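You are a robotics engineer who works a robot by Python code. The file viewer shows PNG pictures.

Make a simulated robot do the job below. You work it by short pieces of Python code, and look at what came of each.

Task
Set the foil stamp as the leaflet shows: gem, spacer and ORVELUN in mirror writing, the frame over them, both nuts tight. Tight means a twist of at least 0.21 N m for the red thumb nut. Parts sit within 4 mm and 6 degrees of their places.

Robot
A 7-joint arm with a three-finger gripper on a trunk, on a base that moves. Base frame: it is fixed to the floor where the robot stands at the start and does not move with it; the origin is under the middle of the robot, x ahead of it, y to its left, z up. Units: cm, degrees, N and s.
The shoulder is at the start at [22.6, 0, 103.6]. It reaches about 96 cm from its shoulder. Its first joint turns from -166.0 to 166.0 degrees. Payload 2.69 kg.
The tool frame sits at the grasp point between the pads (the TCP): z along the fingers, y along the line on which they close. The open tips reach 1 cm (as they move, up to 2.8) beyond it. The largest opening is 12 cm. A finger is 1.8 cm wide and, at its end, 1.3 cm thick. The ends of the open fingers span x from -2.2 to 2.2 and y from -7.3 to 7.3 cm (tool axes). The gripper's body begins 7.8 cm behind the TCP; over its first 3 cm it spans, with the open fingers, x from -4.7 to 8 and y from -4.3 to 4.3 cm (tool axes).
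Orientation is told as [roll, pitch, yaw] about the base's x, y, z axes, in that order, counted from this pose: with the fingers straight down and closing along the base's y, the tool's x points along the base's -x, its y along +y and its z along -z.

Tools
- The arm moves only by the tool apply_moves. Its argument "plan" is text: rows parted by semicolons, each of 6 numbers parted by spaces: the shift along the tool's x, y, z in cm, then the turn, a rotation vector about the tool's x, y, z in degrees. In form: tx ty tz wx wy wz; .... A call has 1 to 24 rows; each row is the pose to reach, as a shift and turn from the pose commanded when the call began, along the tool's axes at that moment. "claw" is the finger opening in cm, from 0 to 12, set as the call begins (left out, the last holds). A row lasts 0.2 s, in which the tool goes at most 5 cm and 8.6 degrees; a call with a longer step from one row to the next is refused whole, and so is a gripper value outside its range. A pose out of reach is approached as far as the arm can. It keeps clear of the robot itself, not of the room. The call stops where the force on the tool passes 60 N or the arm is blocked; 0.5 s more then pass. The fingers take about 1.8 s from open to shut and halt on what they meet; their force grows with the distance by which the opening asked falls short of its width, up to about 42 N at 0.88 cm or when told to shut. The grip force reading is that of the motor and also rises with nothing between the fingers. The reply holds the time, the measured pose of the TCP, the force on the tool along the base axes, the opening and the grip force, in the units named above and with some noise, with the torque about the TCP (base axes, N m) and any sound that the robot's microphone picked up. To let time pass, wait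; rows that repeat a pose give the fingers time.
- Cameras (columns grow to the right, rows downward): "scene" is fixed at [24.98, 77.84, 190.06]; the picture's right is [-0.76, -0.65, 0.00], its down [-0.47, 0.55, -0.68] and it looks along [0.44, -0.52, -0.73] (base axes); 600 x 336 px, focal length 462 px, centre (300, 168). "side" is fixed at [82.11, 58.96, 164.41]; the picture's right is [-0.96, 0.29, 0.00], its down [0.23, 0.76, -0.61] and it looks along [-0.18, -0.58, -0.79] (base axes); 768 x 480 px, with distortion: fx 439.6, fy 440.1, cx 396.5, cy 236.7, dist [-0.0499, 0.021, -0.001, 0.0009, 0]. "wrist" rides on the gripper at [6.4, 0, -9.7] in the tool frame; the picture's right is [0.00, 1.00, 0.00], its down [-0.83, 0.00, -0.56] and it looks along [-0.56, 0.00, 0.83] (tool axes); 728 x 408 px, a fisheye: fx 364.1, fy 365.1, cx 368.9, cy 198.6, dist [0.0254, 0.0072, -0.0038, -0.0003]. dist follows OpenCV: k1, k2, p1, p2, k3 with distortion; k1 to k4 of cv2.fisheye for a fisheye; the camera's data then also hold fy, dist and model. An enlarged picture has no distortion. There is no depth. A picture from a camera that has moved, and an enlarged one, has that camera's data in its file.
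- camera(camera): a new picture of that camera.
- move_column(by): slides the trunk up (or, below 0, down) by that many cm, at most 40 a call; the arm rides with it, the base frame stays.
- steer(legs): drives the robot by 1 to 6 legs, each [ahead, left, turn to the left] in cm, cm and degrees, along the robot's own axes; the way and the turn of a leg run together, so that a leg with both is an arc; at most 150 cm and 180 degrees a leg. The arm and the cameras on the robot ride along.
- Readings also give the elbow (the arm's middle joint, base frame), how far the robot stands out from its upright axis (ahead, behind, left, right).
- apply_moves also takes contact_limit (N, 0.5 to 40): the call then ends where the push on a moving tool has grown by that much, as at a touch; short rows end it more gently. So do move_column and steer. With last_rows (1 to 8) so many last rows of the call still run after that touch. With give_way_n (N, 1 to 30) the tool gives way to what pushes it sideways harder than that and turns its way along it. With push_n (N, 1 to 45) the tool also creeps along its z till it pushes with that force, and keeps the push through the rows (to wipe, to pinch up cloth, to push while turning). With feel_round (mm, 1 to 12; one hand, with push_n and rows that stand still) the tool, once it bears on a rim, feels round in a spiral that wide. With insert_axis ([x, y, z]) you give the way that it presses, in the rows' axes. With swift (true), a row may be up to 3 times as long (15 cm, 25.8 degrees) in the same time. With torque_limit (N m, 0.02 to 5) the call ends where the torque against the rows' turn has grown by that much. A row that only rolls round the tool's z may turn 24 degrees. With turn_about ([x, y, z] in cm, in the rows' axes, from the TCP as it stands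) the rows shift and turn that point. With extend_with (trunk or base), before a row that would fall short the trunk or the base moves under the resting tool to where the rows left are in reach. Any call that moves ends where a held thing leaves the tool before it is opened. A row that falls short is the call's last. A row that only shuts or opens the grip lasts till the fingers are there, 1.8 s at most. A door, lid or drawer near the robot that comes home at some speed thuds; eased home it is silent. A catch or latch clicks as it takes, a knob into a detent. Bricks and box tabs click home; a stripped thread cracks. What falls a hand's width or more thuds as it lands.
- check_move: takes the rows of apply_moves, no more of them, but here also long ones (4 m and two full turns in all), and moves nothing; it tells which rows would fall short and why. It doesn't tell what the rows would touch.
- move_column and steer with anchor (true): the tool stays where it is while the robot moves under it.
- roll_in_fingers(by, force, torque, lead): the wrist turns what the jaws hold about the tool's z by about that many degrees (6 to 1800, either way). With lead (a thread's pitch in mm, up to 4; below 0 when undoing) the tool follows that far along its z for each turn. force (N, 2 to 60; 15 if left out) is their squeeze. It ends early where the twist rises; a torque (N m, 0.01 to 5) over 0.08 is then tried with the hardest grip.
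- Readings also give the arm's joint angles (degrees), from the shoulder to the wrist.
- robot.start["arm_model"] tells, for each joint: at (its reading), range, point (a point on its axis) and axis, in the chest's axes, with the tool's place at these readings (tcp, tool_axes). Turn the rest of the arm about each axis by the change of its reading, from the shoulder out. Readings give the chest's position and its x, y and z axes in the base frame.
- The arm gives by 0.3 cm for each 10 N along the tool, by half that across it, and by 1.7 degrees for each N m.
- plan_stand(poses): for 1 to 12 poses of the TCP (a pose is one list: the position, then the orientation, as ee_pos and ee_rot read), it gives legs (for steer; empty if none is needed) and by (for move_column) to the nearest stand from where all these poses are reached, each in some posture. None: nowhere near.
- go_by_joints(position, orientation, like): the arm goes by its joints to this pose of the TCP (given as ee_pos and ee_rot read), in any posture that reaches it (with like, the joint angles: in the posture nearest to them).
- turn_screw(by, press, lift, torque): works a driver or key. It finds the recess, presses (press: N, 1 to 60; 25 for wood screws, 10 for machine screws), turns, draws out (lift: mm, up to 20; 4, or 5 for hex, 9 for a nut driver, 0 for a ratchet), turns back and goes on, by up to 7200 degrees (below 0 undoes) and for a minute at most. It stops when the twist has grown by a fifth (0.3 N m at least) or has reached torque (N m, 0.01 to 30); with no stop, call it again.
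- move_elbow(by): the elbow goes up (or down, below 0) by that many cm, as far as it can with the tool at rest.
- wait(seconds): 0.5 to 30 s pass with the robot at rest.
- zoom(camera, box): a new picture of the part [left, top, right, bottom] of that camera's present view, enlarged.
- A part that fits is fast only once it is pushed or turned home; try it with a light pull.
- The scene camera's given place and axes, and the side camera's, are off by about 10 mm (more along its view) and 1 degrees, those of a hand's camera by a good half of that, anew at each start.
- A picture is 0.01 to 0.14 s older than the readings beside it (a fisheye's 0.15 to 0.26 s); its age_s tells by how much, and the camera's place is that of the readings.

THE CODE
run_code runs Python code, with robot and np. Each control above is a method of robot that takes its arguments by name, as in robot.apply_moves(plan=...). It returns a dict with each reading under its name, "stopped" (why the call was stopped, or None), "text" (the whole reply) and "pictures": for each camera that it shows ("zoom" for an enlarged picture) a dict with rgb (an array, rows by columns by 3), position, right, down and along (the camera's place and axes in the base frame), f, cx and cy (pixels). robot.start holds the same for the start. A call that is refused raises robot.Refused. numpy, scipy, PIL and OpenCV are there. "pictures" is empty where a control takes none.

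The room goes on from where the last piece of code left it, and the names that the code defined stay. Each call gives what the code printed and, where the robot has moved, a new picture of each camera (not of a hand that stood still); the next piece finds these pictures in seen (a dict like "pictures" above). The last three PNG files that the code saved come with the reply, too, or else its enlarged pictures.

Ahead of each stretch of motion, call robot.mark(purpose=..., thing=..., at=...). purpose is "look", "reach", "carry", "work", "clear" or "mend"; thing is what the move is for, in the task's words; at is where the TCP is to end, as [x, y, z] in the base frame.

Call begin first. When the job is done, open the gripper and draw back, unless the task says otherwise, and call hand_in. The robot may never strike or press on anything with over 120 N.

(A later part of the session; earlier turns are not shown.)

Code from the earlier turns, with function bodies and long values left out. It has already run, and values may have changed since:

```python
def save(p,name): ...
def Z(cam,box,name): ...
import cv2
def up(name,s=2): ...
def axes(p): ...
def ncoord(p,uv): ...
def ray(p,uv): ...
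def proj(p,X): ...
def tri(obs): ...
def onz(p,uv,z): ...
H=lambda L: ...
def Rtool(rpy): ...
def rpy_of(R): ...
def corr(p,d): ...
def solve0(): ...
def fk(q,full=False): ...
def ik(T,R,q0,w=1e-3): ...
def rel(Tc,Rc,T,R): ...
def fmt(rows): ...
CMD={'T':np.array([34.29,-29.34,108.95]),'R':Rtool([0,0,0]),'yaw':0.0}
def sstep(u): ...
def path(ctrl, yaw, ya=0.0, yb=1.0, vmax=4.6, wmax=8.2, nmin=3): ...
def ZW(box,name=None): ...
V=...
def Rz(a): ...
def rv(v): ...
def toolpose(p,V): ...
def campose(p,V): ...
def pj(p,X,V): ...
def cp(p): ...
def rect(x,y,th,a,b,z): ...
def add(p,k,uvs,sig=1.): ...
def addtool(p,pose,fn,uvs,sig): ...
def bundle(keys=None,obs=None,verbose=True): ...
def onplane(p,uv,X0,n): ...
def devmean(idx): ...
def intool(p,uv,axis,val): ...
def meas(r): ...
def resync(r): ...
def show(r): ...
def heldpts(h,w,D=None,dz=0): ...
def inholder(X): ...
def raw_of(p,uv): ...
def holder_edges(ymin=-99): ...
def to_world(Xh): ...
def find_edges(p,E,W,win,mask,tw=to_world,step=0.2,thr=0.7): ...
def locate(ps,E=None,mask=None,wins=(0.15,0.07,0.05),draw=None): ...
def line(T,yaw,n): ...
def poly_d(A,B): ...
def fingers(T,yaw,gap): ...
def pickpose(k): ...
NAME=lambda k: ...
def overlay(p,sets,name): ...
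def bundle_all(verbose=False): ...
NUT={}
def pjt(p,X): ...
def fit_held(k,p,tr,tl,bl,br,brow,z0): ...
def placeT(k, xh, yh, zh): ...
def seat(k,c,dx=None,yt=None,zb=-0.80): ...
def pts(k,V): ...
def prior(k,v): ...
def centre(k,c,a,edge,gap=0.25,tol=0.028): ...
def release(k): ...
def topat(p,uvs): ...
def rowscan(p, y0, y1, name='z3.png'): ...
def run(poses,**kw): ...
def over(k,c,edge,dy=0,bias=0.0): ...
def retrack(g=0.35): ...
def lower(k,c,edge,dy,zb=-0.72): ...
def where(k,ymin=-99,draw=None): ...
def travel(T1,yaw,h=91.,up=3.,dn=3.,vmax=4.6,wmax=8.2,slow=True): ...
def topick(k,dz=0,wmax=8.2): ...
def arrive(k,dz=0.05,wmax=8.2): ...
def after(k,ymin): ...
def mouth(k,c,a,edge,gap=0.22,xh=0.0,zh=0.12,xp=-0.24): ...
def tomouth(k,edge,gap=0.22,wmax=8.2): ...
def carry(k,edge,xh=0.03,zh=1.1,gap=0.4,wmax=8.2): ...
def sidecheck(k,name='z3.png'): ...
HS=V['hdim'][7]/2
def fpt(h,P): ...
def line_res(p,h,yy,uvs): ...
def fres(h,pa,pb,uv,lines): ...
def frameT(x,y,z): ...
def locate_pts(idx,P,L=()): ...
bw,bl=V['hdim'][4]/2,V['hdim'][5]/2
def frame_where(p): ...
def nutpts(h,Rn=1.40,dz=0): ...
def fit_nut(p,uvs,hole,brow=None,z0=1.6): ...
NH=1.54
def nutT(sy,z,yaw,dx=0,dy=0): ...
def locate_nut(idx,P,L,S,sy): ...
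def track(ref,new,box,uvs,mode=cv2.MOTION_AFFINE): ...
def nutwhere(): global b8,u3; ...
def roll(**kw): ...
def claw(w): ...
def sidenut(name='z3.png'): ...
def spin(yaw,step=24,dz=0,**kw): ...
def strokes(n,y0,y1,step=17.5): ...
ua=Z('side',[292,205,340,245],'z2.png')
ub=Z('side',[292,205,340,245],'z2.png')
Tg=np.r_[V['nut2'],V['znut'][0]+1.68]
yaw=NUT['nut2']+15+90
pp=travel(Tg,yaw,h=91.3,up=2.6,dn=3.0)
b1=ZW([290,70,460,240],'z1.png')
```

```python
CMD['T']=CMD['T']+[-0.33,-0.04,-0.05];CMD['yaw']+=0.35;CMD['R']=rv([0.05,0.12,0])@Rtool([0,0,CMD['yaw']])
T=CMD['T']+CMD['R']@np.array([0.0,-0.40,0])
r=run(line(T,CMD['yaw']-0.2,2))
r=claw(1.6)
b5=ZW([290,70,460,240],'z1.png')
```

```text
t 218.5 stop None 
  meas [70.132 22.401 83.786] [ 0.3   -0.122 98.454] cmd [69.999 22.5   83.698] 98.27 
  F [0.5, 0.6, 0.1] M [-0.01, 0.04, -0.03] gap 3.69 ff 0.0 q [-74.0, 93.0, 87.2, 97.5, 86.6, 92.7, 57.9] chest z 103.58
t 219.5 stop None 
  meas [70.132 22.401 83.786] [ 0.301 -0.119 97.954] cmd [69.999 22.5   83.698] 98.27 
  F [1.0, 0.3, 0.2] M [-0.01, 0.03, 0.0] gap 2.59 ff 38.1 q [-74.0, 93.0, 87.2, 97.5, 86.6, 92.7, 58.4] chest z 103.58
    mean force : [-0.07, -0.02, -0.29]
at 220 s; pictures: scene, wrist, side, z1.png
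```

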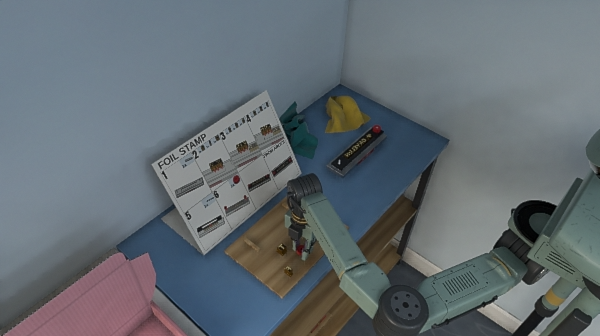

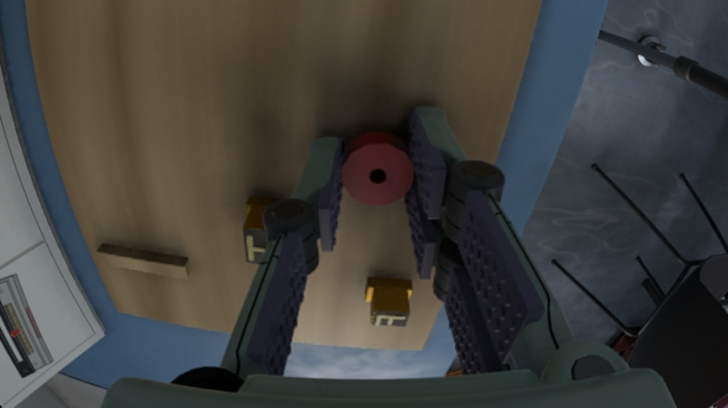

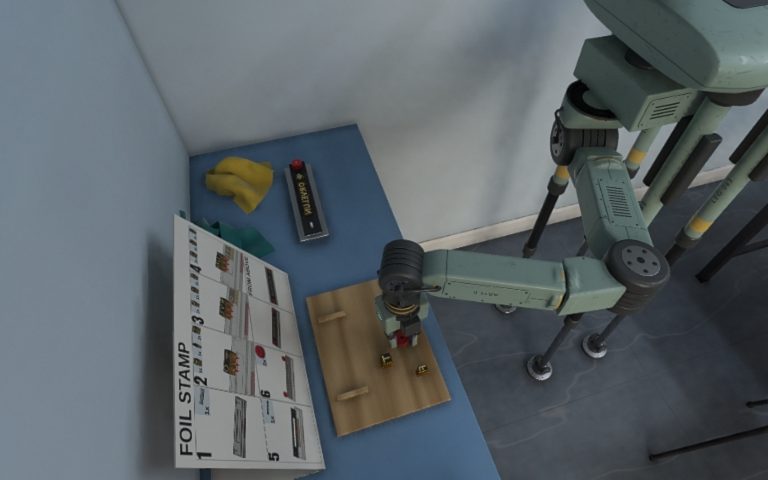

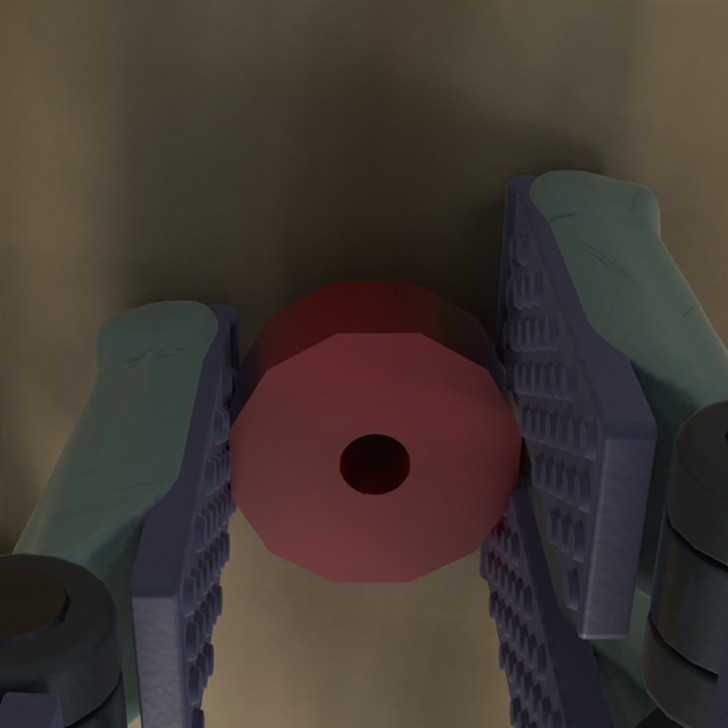

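```python
hn=fit_nut(b5,[(337,333),(420,333),(489,371),(521,432),(517,497),(477,551),(411,582),(338,582),(273,553),(232,498),(230,433),(267,372)],(375,464),282,1.6)
retrack(0.3)
yaw=90.2
robot.mark(purpose='carry',thing='red thumb nut',at=list(nutT(1,1.17,yaw)))
pp=travel(nutT(1,2.406+0.9,yaw),yaw,h=91,up=2.5,dn=1.0,vmax=4.2)
r=run(pp)
b7=ZW([290,70,460,240],'z1.png');b8=ZW([290,0,460,130],'z2.png')
u3=Z('side',[290,203,338,245],'z3.png');u3['cam']='side'
print(robot.check_move(plan='0 0 2.2 0 0 0; 0 0 2.2 0 0 125')['text'],r.get("joints allow a turn about the tool's z of"))
```

```text
nut [-0.113  0.058  1.61   0.201  0.541 -0.288  1.104] rms 0.5296251247016792
t 222.4 stop None 
  meas [ 82.088 -10.349  88.963] [ 0.172 -0.248 89.934] cmd [ 82.115 -10.371  88.779] 90.2 
  F [0.5, -0.7, -0.8] M [0.03, -0.04, 0.04] gap 2.59 ff 37.9 q [-28.5, 99.0, 87.9, 75.9, 81.8, 94.5, 42.2] chest z 103.58
every row is in reach [130.0, -220.0]
at 222 s; pictures: scene, wrist, side, z1.png, z2.png, z3.png
```

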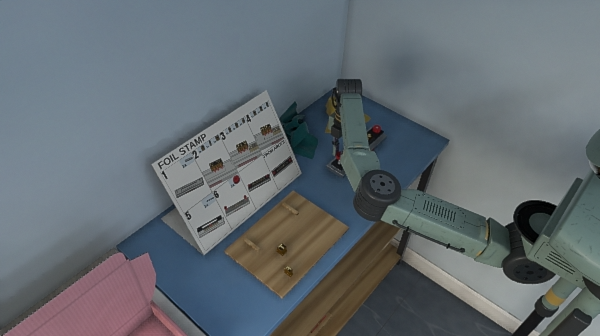

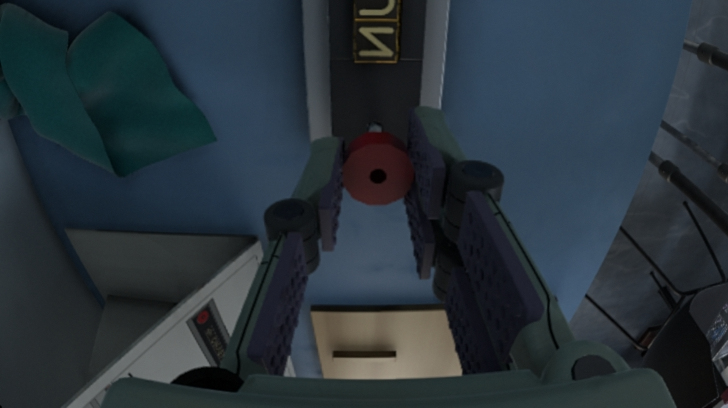

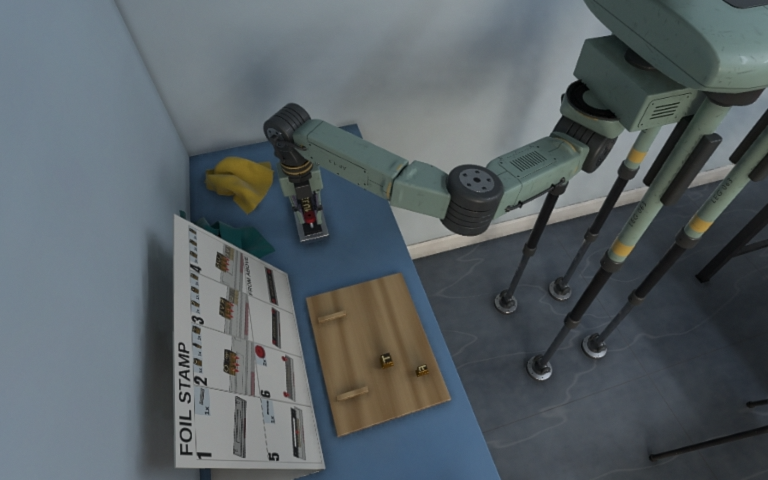

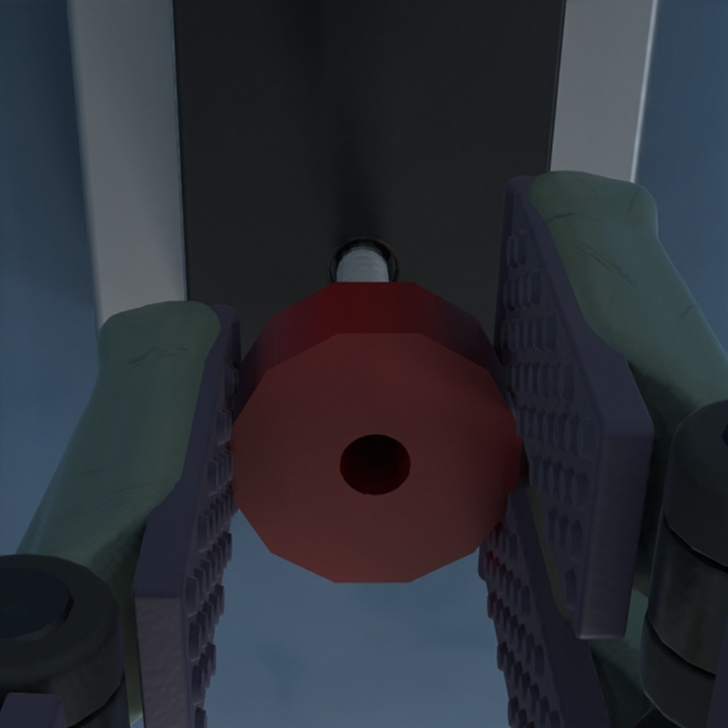

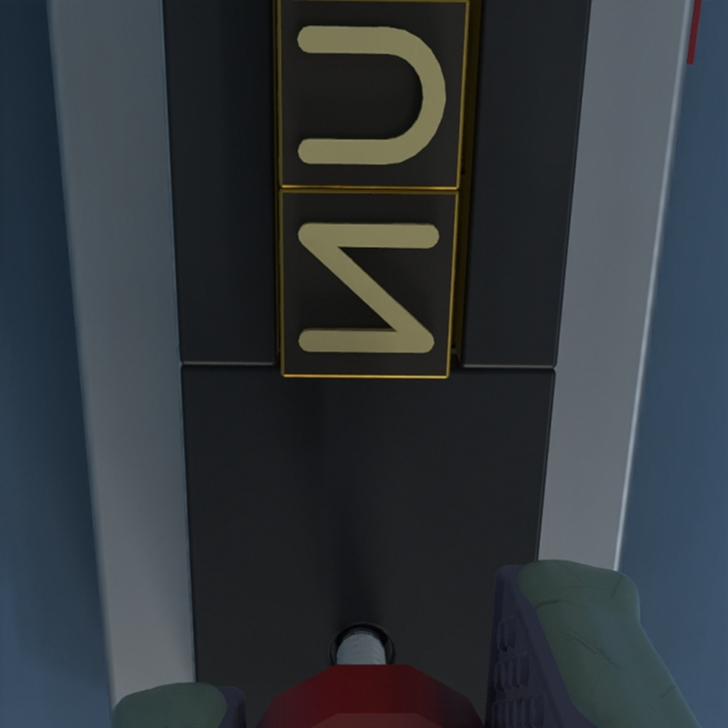

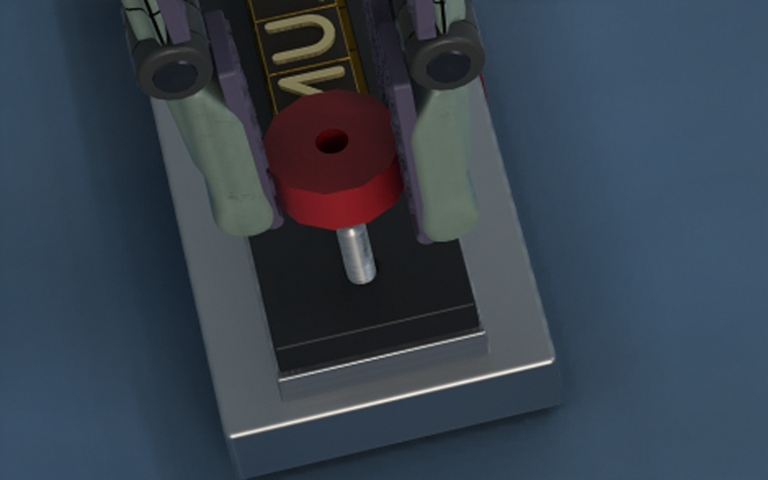

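```python
SREF=([[2.175,12.474,0],[-2.175,12.474,0],[bw,bl,-.82],[-bw,bl,-.82]],[(278,380),(486,331),(228,437),(555,359)])
c=locate_nut(b8['idx'],[(b8,[[0,HS-.29,.72]],[(362,630)],[1.5,1.5])],
  [(b8,[bw,5,-.82],[bw,10,-.82],[(47,0),(110,715)]),(b8,[-bw,5,-.82],[-bw,10,-.82],[(690,0),(620,565)])],
  [(u3,(332,141))+SREF],1)
NC=topat(b8,[(281,379),(450,379),(278,190),(460,191)]);print(NC)
RW,RS=b8,u3
def nutwhere():
    global b8,u3
    b8=ZW([290,0,460,130]);u3=Z('side',[290,203,338,245],'z3.png');u3['cam']='side'
    uv=track(RW,b8,(272,180,466,386),[(281,379),(450,379),(278,190),(460,191)]);us=track(RS,u3,(290,105,378,215),[(332,141)],cv2.MOTION_TRANSLATION)[0]
    c=locate_nut(b8['idx'],[(b8,NC,uv,[.5,.5])],[],[(u3,us)+SREF],1)
    off=(pj(u3,to_world(SREF[0]),V)-SREF[1]).mean(0);print('side only',inholder(onz(cp(u3),us+off,V['hold'][3]+c[2]+NH))[0]-[0,HS,NH]);return c
T=CMD['T'].copy();y=CMD['yaw'];d=np.array([-c[0]*0.7,-c[1]*0.7,2.406+0.25-c[2]])
r=run([(T+d*f,y) for f in (0.4,0.8,1,1)],contact_limit=4)
c=nutwhere()
```

```text
dev [-0.019  0.079  0.22   0.244  0.192  0.012] prior [-0.026  0.03   0.181  0.248  0.173 -0.266] res [ 0.1  0.2 -1.3  1.2  0.2  0.4  0.5  0.2]
nut bottom from stud axis / plate [-0.03   0.093  3.527] tool axis [ 0.032 -0.024  4.576]
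[[ 0.924  7.349  1.52 ]
 [-0.869  7.344  1.52 ]
 [ 0.921  5.564  1.52 ]
 [-0.878  5.566  1.52 ]]
t 223.5 stop None 
  meas [ 82.084 -10.459  88.019] [ 0.134 -0.148 89.948] cmd [ 82.136 -10.436  87.908] 90.2 
  F [-0.1, 0.3, -0.3] M [0.03, 0.0, -0.01] gap 2.59 ff 37.7 q [-28.5, 98.3, 88.4, 76.3, 82.3, 93.7, 41.9] chest z 103.58
track 0.993 track 0.999 dev [-0.084 -0.032  0.076  0.167  0.143 -0.309] prior [-0.052 -0.023  0.108  0.148  0.134 -0.252] res [ 0.4 -0.2 -0.3  0.   0.4  0.2 -0.1  0.4  0.4  0.4]
nut bottom from stud axis / plate [-0.07  -0.087  2.512] tool axis [-0.01  -0.203  3.561]
side only [-0.061 -0.103  2.512]
at 224 s; pictures: scene, wrist, side, z3.png
```

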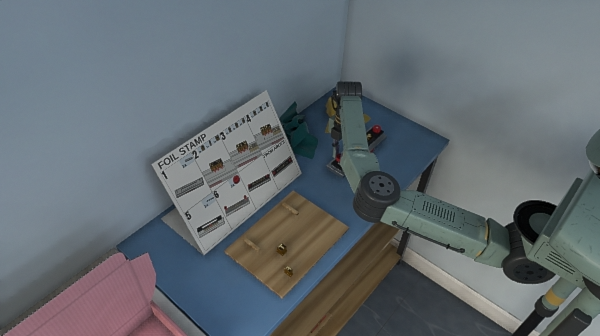

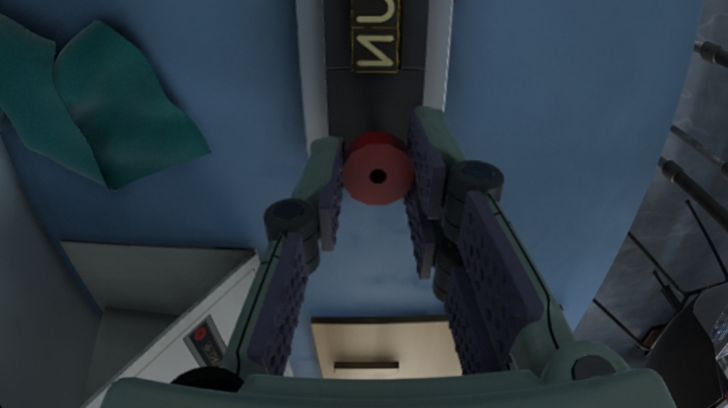

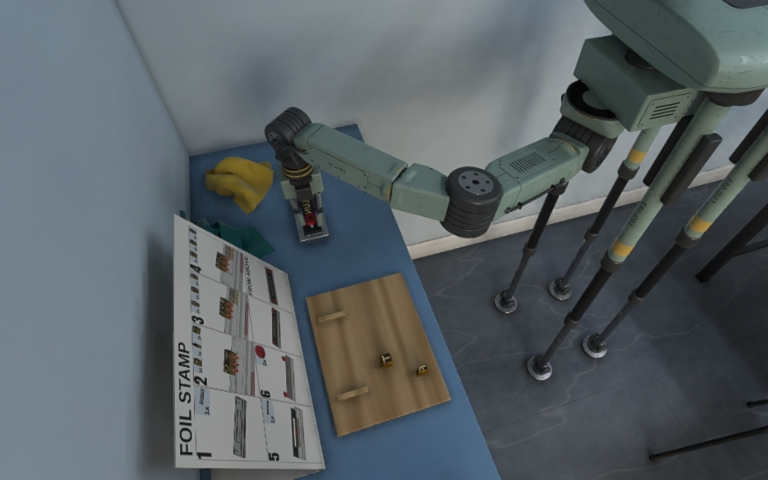

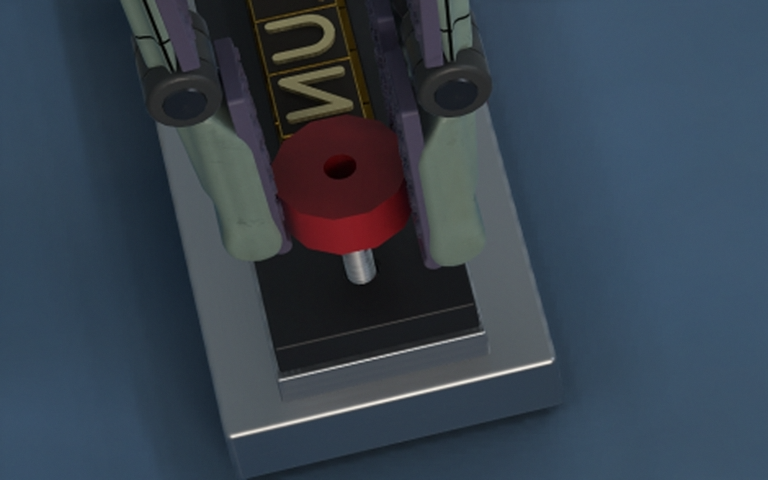

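```python
T=CMD['T'].copy();y=CMD['yaw']
r=run([(T+[0.05,0.06,-dz],y) for dz in (0.0,0.08,0.2,0.36,0.55,0.75,0.95,1.12,1.25,1.37,1.49,1.61)],contact_limit=4)
c=nutwhere()
b7=ZW([290,70,460,240],'z1.png')
```

```text
t 226.2 stop stopped in row 11: the force on the tool changed by as much as was asked; the commanded pose now lies on the row's line, as far along as the tool got 
  meas [ 82.194 -10.285  86.681] [ 0.494 -0.431 90.098] cmd [ 82.186 -10.376  86.626] 90.2 
  F [-3.8, 2.5, 0.5] M [0.04, -0.04, 0.0] gap 2.59 ff 37.9 q [-28.4, 97.4, 89.3, 76.1, 82.9, 93.1, 42.0] chest z 103.58
track 0.956 track 0.964 dev [-0.054  0.026  0.093  0.442  0.513 -0.265] prior [ 0.006  0.093  0.056  0.43   0.495 -0.1  ] res [ 1.  -0.3 -0.4 -0.3  0.7  0.5  0.   0.6  1.2  0.6]
nut bottom from stud axis / plate [-0.011  0.045  1.248] tool axis [ 0.056 -0.076  2.297]
side only [0.024 0.011 1.248]
at 226 s; pictures: scene, wrist, side, z3.png, z1.png
```

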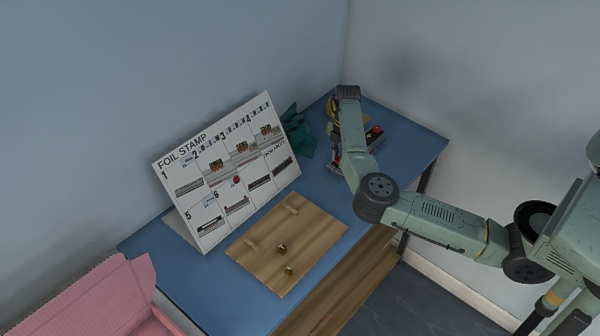

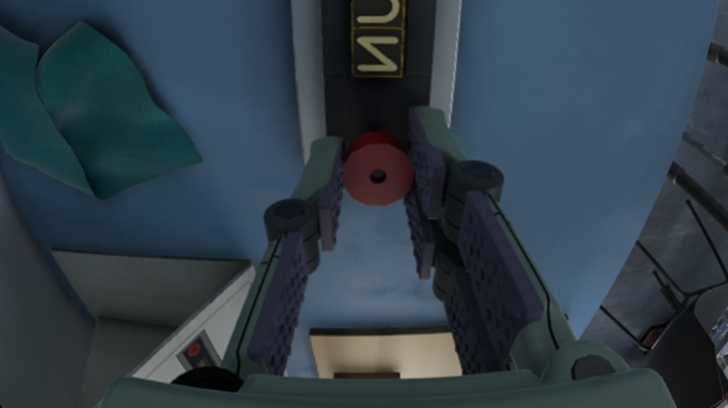

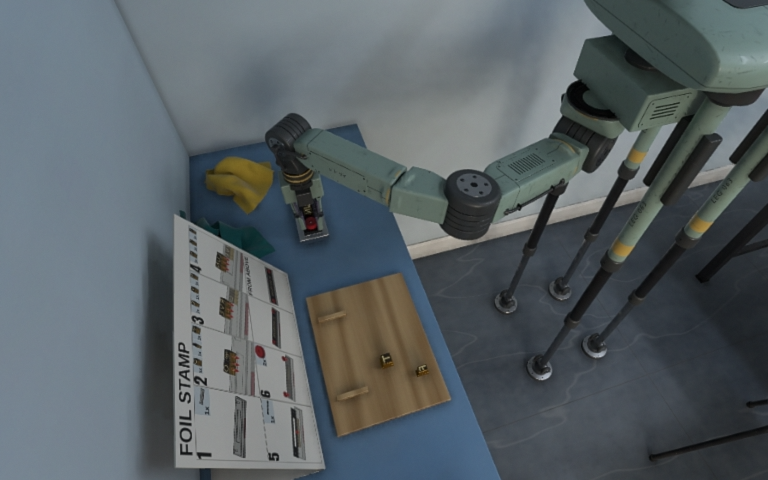

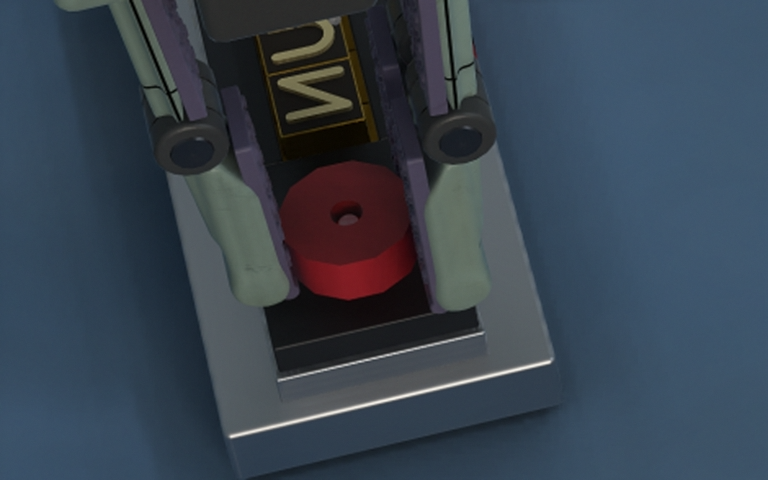

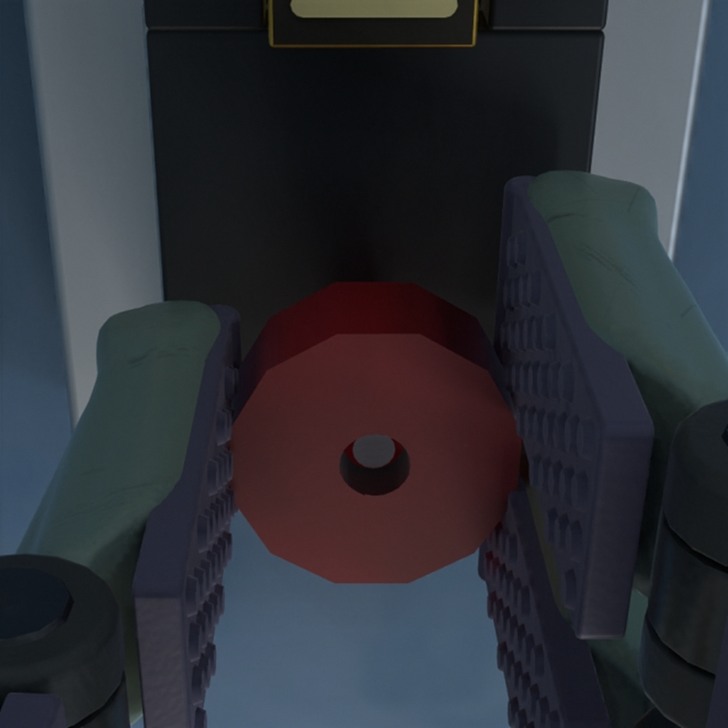

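```python
CMD['R']=rv([0.2,0.2,0])@CMD['R']
Cn=np.array([82.08,-10.21]);z=CMD['T'][2]
robot.mark(purpose='work',thing='red thumb nut',at=[Cn[0],Cn[1],z-0.42])
RS2=u3
def sidenut(name='z3.png'):
    u=Z('side',[290,203,338,245],name);u['cam']='side'
    b=track(RS2,u,(215,345,575,470),[(0,0)],cv2.MOTION_TRANSLATION)[0];print('base',b);return u
ys=np.linspace(90.2,-34.8,9)[1:]
r=run([(np.r_[Cn,z-0.1*min(1,(i+2)/8)]-Rtool([0,0,y])@np.r_[hn[:2],0],y) for i,y in enumerate(ys)],swift=True,claw=2.25,torque_limit=0.15)
assert not r['stopped']
r=claw(3.3)
T=CMD['T'].copy();T1=np.r_[Cn,z-0.12]
r=run([(T+(T1-T)*min(1,(i+1)/2),y) for i,y in enumerate(np.linspace(-34.8,115.2,8)[1:])],swift=True)
u3=sidenut();b7=ZW([270,30,500,260],'z1.png')
```

```text
t 228.2 stop None 
  meas [ 81.986 -10.176  86.689] [ -0.193  -0.023 -35.053] cmd [ 81.954 -10.193  86.526] -34.8 
  F [-0.2, 0.7, 0.1] M [0.01, 0.02, 0.03] gap 2.59 ff 10.5 q [-29.2, 95.3, 86.5, 77.3, 85.4, 94.5, 166.6] chest z 103.58
t 228.8 stop None 
  meas [ 81.986 -10.179  86.692] [ -0.193  -0.023 -35.053] cmd [ 81.954 -10.193  86.526] -34.8 
  F [0.8, 0.5, -0.3] M [0.01, 0.01, 0.01] gap 3.32 ff 0.1 q [-29.2, 95.3, 86.5, 77.3, 85.4, 94.5, 166.6] chest z 103.58
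    mean force : [0.01, 0.29, -0.3]
t 230.8 stop None 
  meas [ 82.065 -10.247  86.476] [ -0.271   0.117 115.494] cmd [ 82.08  -10.21   86.506] 115.2 
  F [-0.9, 0.1, -0.2] M [0.01, 0.0, 0.02] gap 3.32 ff 0.1 q [-29.2, 98.2, 90.1, 77.4, 82.2, 91.5, 16.2] chest z 103.27
track 0.999 base [ 0.061 -0.032]
at 231 s; pictures: scene, wrist, side, z3.png, z1.png
```

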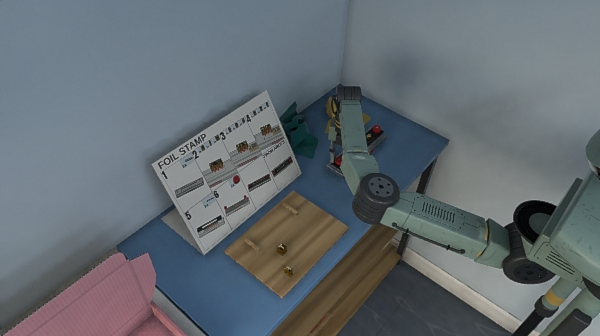

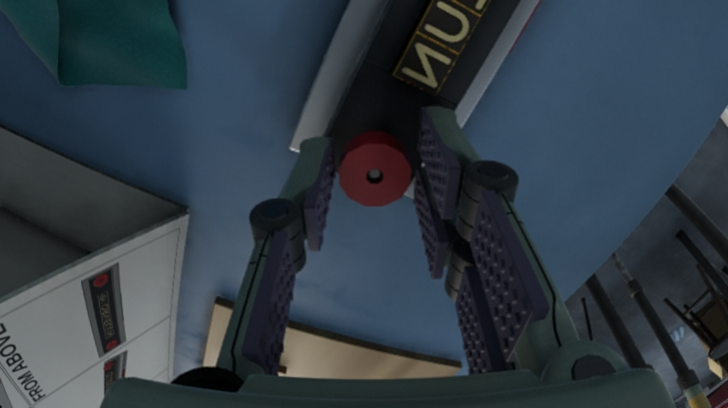

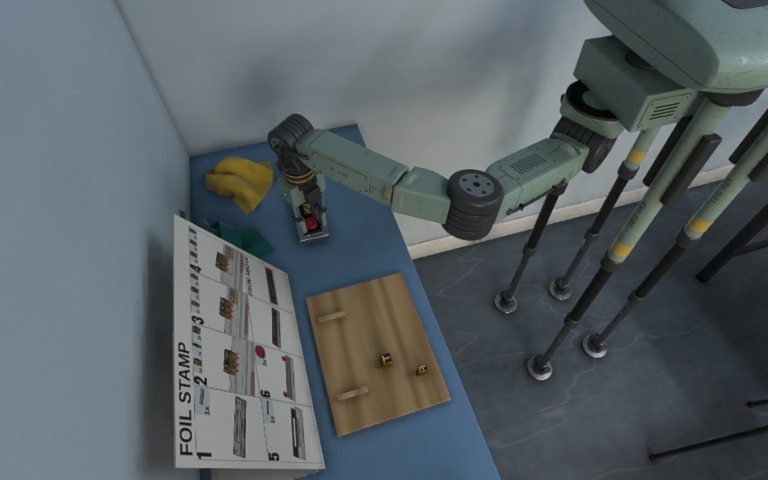

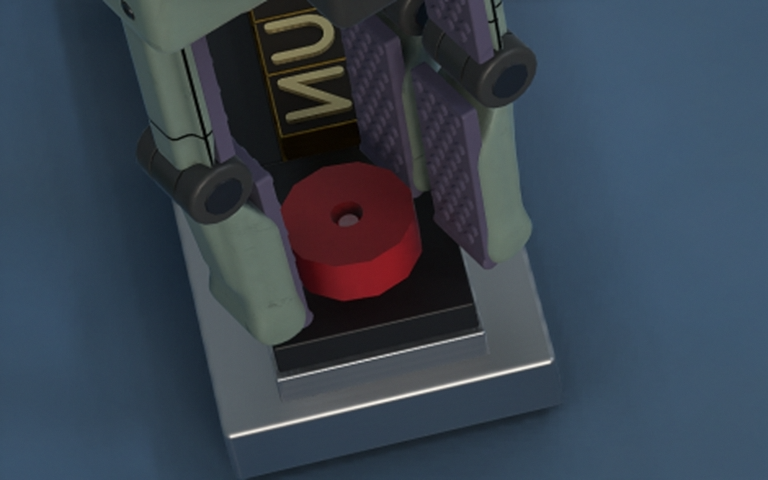

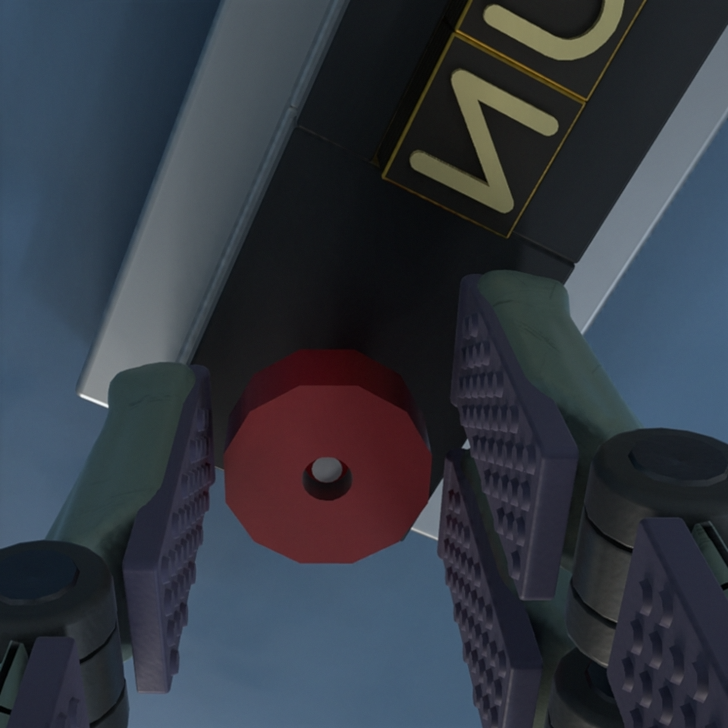

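```python
_show=show
def show(r):
    t,R=meas(r);print('t',r['t'],r['stopped'] or '',t.round(2),'yaw %.1f'%rpy_of(R)[2],'F',r['contact_force'],'Mz',r['moment'][2],'gap',r['finger_gap'],'ff',r['finger_force'],'j7',r['joint angles'][6],r.get('heard',''))
def fwd(y1,step):
    claw(2.25);r=spin(y1,step=step,torque_limit=0.1);return r,bool(r['stopped'] or abs(r['moment'][2])>0.1)
def back(y0,dz=0.04):
    claw(3.3);r=spin(y0,step=22,dz=dz);assert not r['stopped'];return r
for i in range(3):
    r,hit=fwd(-34.8,21.5)
    if hit: break
    r=back(115.2,0.03)
u3=sidenut();b7=ZW([290,70,460,240],'z1.png')
```

```text
t 231.5  [ 82.14 -10.23  86.53] yaw 115.0 F [3.2, 0.4, 0.2] Mz 0.05 gap 2.64 ff 13.8 j7 16.7 
t 233.3  [ 82.   -10.25  86.46] yaw -35.1 F [-3.3, -1.7, -0.4] Mz 0.04 gap 2.64 ff 13.1 j7 166.6 
t 233.9  [ 82.12 -10.2   86.43] yaw -35.2 F [0.3, -0.7, -0.2] Mz 0.01 gap 3.23 ff 0.0 j7 166.9 
t 235.9  [ 82.04 -10.24  86.42] yaw 115.0 F [0.0, 0.1, 0.2] Mz 0.02 gap 3.23 ff 0.1 j7 16.7 
t 236.9  [ 82.07 -10.27  86.48] yaw 115.0 F [2.0, -0.8, -0.2] Mz 0.01 gap 2.63 ff 12.8 j7 16.7 
t 238.9  [ 82.09 -10.32  86.44] yaw -35.1 F [-1.6, 1.6, -0.1] Mz 0.04 gap 2.63 ff 12.9 j7 166.8 
t 239.6  [ 82.11 -10.37  86.41] yaw -34.8 F [0.4, 0.6, 0.1] Mz 0.02 gap 3.25 ff 0.0 j7 166.5 
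t 241.4  [ 82.15 -10.19  86.57] yaw 115.2 F [0.6, 0.3, 0.3] Mz -0.01 gap 3.25 ff 0.0 j7 16.6 
t 242.1  [ 82.14 -10.22  86.56] yaw 115.2 F [0.3, 0.0, -0.4] Mz -0.02 gap 2.65 ff 13.5 j7 16.5 
t 244.1  [ 82.07 -10.27  86.42] yaw -35.0 F [-2.2, 2.0, -0.4] Mz 0.04 gap 2.65 ff 12.3 j7 166.5 
t 244.6  [ 82.09 -10.26  86.6 ] yaw -35.0 F [0.5, 0.6, -0.2] Mz 0.04 gap 3.23 ff 0.0 j7 166.6 
t 246.5  [ 82.1  -10.2   86.51] yaw 115.4 F [0.9, 0.0, 0.0] Mz 0.0 gap 3.23 ff 0.0 j7 16.4 
track 0.996 base [ 0.045 -0.006]
at 246 s; pictures: scene, wrist, side, z3.png, z1.png
```

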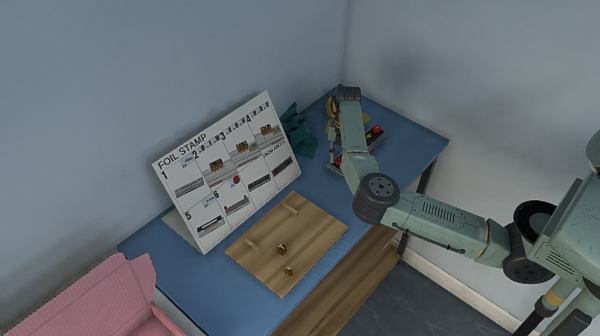

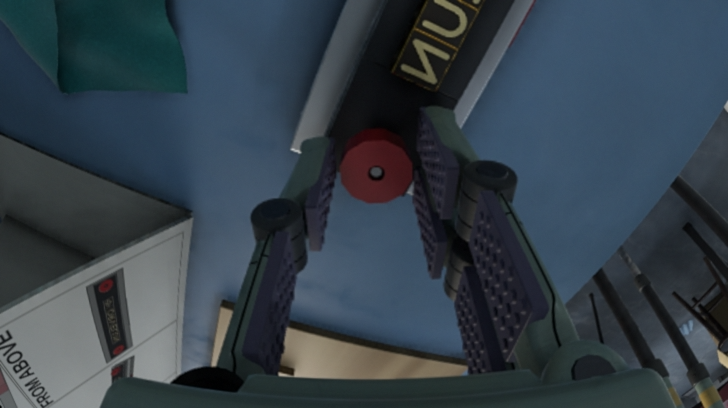

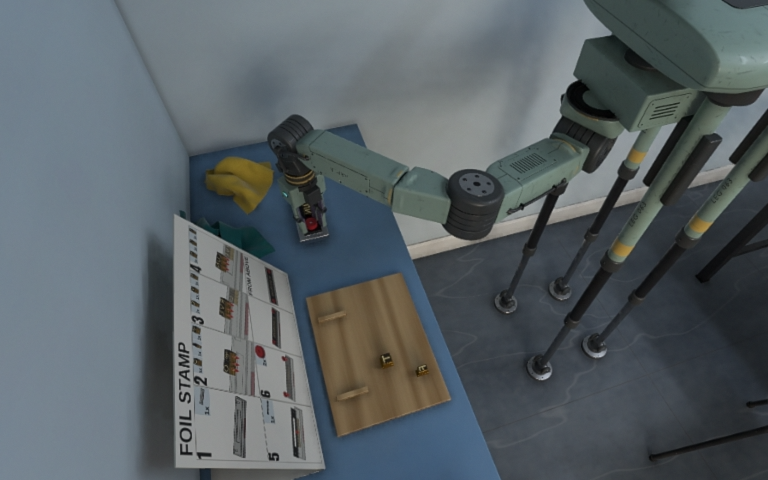

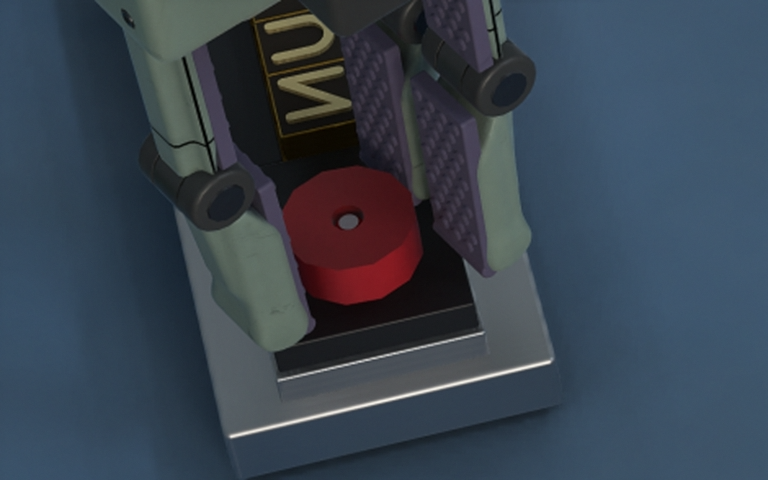

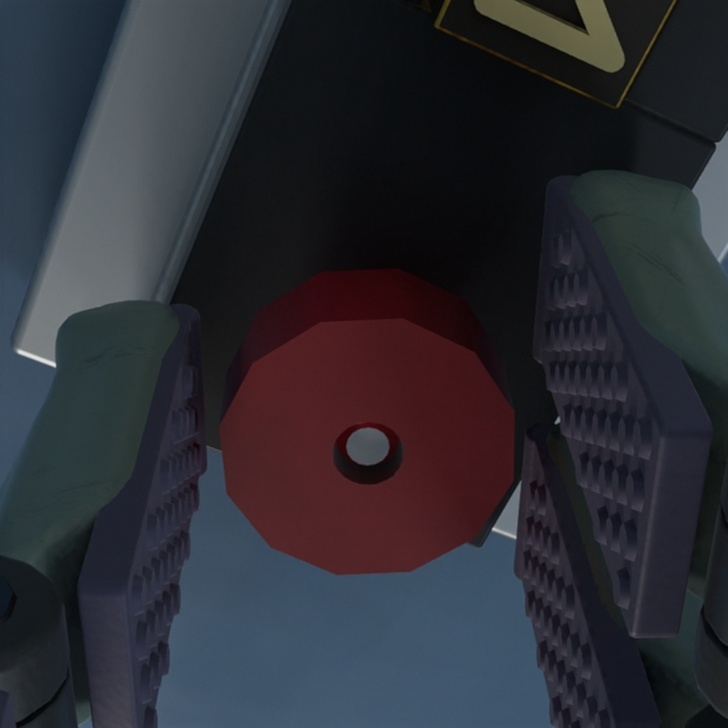

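```python
robot.mark(purpose='work',thing='red thumb nut',at=[82.08,-10.21,86.3])
tot2=575
for i in range(3):
    y0=CMD['yaw']
    r,hit=fwd(-34.8,21.5); tot2+=y0-CMD['yaw']
    if hit: print('HIT',tot2); break
    back(115.2,0.04)
print(tot2,CMD['T'],CMD['yaw'])
sidenut(); ZW([290,70,460,240],'z1.png')
```

```text
t 247.0  [ 82.14 -10.17  86.52] yaw 114.9 F [1.8, 0.5, -0.8] Mz -0.02 gap 2.65 ff 13.6 j7 16.9 
t 248.8  [ 82.03 -10.28  86.45] yaw -35.0 F [1.1, -1.8, 0.0] Mz 0.06 gap 2.65 ff 12.1 j7 166.4 
t 249.4  [ 81.99 -10.09  86.61] yaw -35.0 F [-0.2, 0.1, -0.1] Mz 0.0 gap 3.35 ff 0.0 j7 166.5 
t 251.4  [ 82.13 -10.2   86.61] yaw 115.1 F [-0.9, 0.0, 0.0] Mz -0.01 gap 3.35 ff 0.2 j7 16.8 
t 252.1  [ 82.12 -10.2   86.61] yaw 115.2 F [0.1, 0.0, -0.2] Mz -0.02 gap 2.64 ff 14.0 j7 16.7 
t 254.1  [ 82.07 -10.19  86.61] yaw -35.2 F [2.2, -3.2, -0.2] Mz 0.01 gap 2.64 ff 13.6 j7 166.8 
t 254.6  [ 82.02 -10.11  86.57] yaw -34.9 F [-0.8, 0.1, -0.5] Mz -0.02 gap 3.26 ff 0.1 j7 166.5 
t 256.5  [ 82.13 -10.25  86.48] yaw 115.3 F [0.5, -0.4, 0.7] Mz -0.03 gap 3.26 ff 0.1 j7 16.4 
t 257.2  [ 82.14 -10.25  86.47] yaw 115.2 F [0.6, 0.0, -0.2] Mz 0.0 gap 2.65 ff 11.9 j7 16.5 
t 259.2  [ 82.09 -10.16  86.4 ] yaw -35.0 F [-0.1, -1.2, -0.2] Mz 0.03 gap 2.65 ff 11.8 j7 166.6 
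t 259.9  [ 82.09 -10.15  86.45] yaw -35.0 F [0.9, -0.2, 0.4] Mz 0.0 gap 3.23 ff 0.1 j7 166.6 
t 261.8  [ 82.04 -10.18  86.35] yaw 115.4 F [0.0, 0.0, 0.4] Mz 0.01 gap 3.23 ff 0.0 j7 16.3 
1025.0 [ 82.08  -10.21   86.296] 115.2
track 0.993 base [0.108 0.003]
at 262 s; pictures: scene, wrist, side, z3.png, z1.png
```

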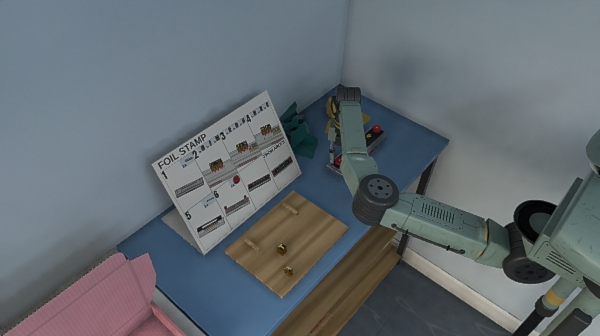

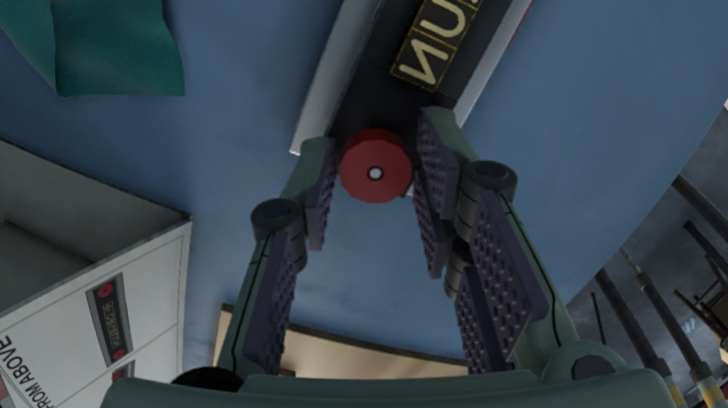

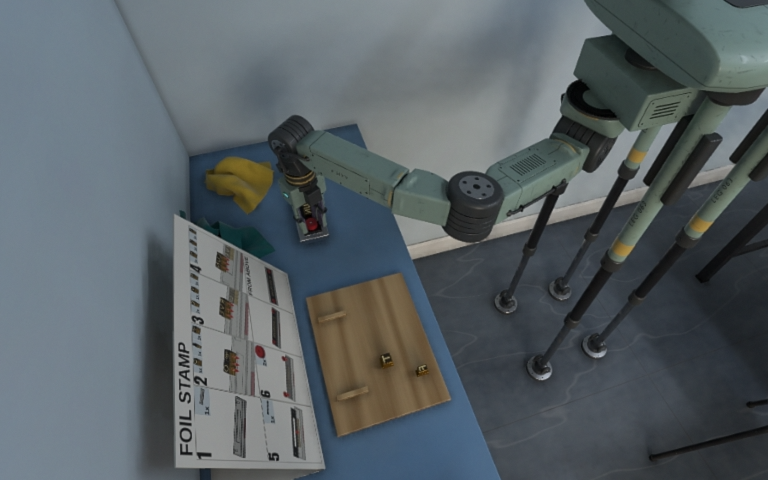

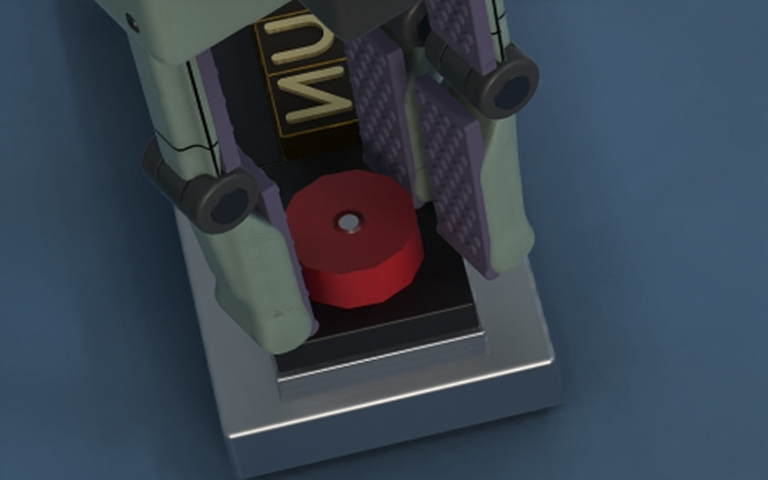

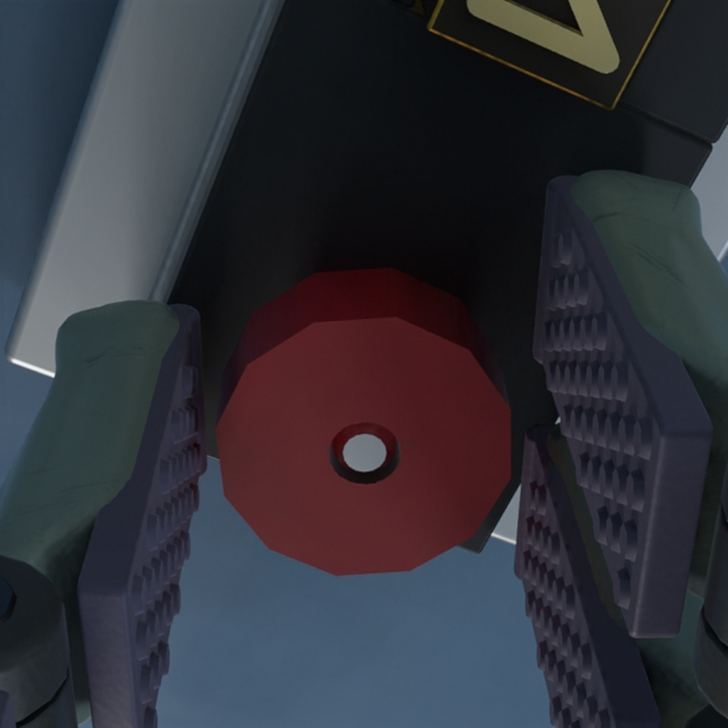

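```python
for i,st in enumerate((21.5,17,14)):
    y0=CMD['yaw']
    r,hit=fwd(-34.8,st); tot2+=y0-CMD['yaw']
    if hit: print('HIT',tot2, r['stopped']); break
    if i<2: back(115.2,0)
print(tot2,CMD['T'],CMD['yaw'])
sidenut(); ZW([290,70,460,240],'z1.png')
```

```text
t 262.3  [ 82.12 -10.16  86.4 ] yaw 115.4 F [3.5, 0.5, 1.0] Mz -0.01 gap 2.64 ff 13.7 j7 16.3 
t 264.4  [ 82.1  -10.26  86.33] yaw -35.0 F [-2.5, -0.5, 0.6] Mz 0.02 gap 2.64 ff 12.3 j7 166.6 
t 264.9  [ 82.11 -10.24  86.33] yaw -35.0 F [0.2, 0.1, -0.3] Mz -0.01 gap 3.37 ff 0.0 j7 166.6 
t 266.7  [ 82.14 -10.18  86.43] yaw 115.2 F [-0.9, 0.0, 0.3] Mz -0.05 gap 3.37 ff 0.1 j7 16.7 
t 267.5  [ 82.15 -10.21  86.42] yaw 115.1 F [0.4, 0.3, -0.3] Mz 0.0 gap 2.65 ff 14.2 j7 16.7 
t 269.8  [ 82.11 -10.26  86.41] yaw -35.1 F [-2.5, 1.8, -0.5] Mz 0.06 gap 2.62 ff 13.4 j7 166.7 
t 270.5  [ 82.09 -10.29  86.52] yaw -35.1 F [0.1, 0.9, 0.3] Mz -0.03 gap 3.26 ff 0.0 j7 166.7 
t 272.4  [ 82.11 -10.22  86.42] yaw 115.2 F [0.8, -0.2, 0.4] Mz -0.03 gap 3.26 ff 0.0 j7 16.6 
t 272.9  [ 82.13 -10.17  86.38] yaw 115.3 F [0.8, 0.7, 0.4] Mz 0.02 gap 2.65 ff 13.0 j7 16.5 
t 275.4 stopped in row 11: the torque grew by the amount asked; the commanded pose is now the measured one [ 82.01 -10.16  86.35] yaw -5.0 F [-2.5, -0.6, -0.7] Mz -0.05 gap 2.58 ff 12.4 j7 136.7 
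HIT 1445.225719414202 stopped in row 11: the torque grew by the amount asked; the commanded pose is now the measured one
1445.225719414202 [ 82.013 -10.163  86.351] -5.025719414202214
track 0.934 base [0.034 0.071]
at 275 s; pictures: scene, wrist, side, z3.png, z1.png
```

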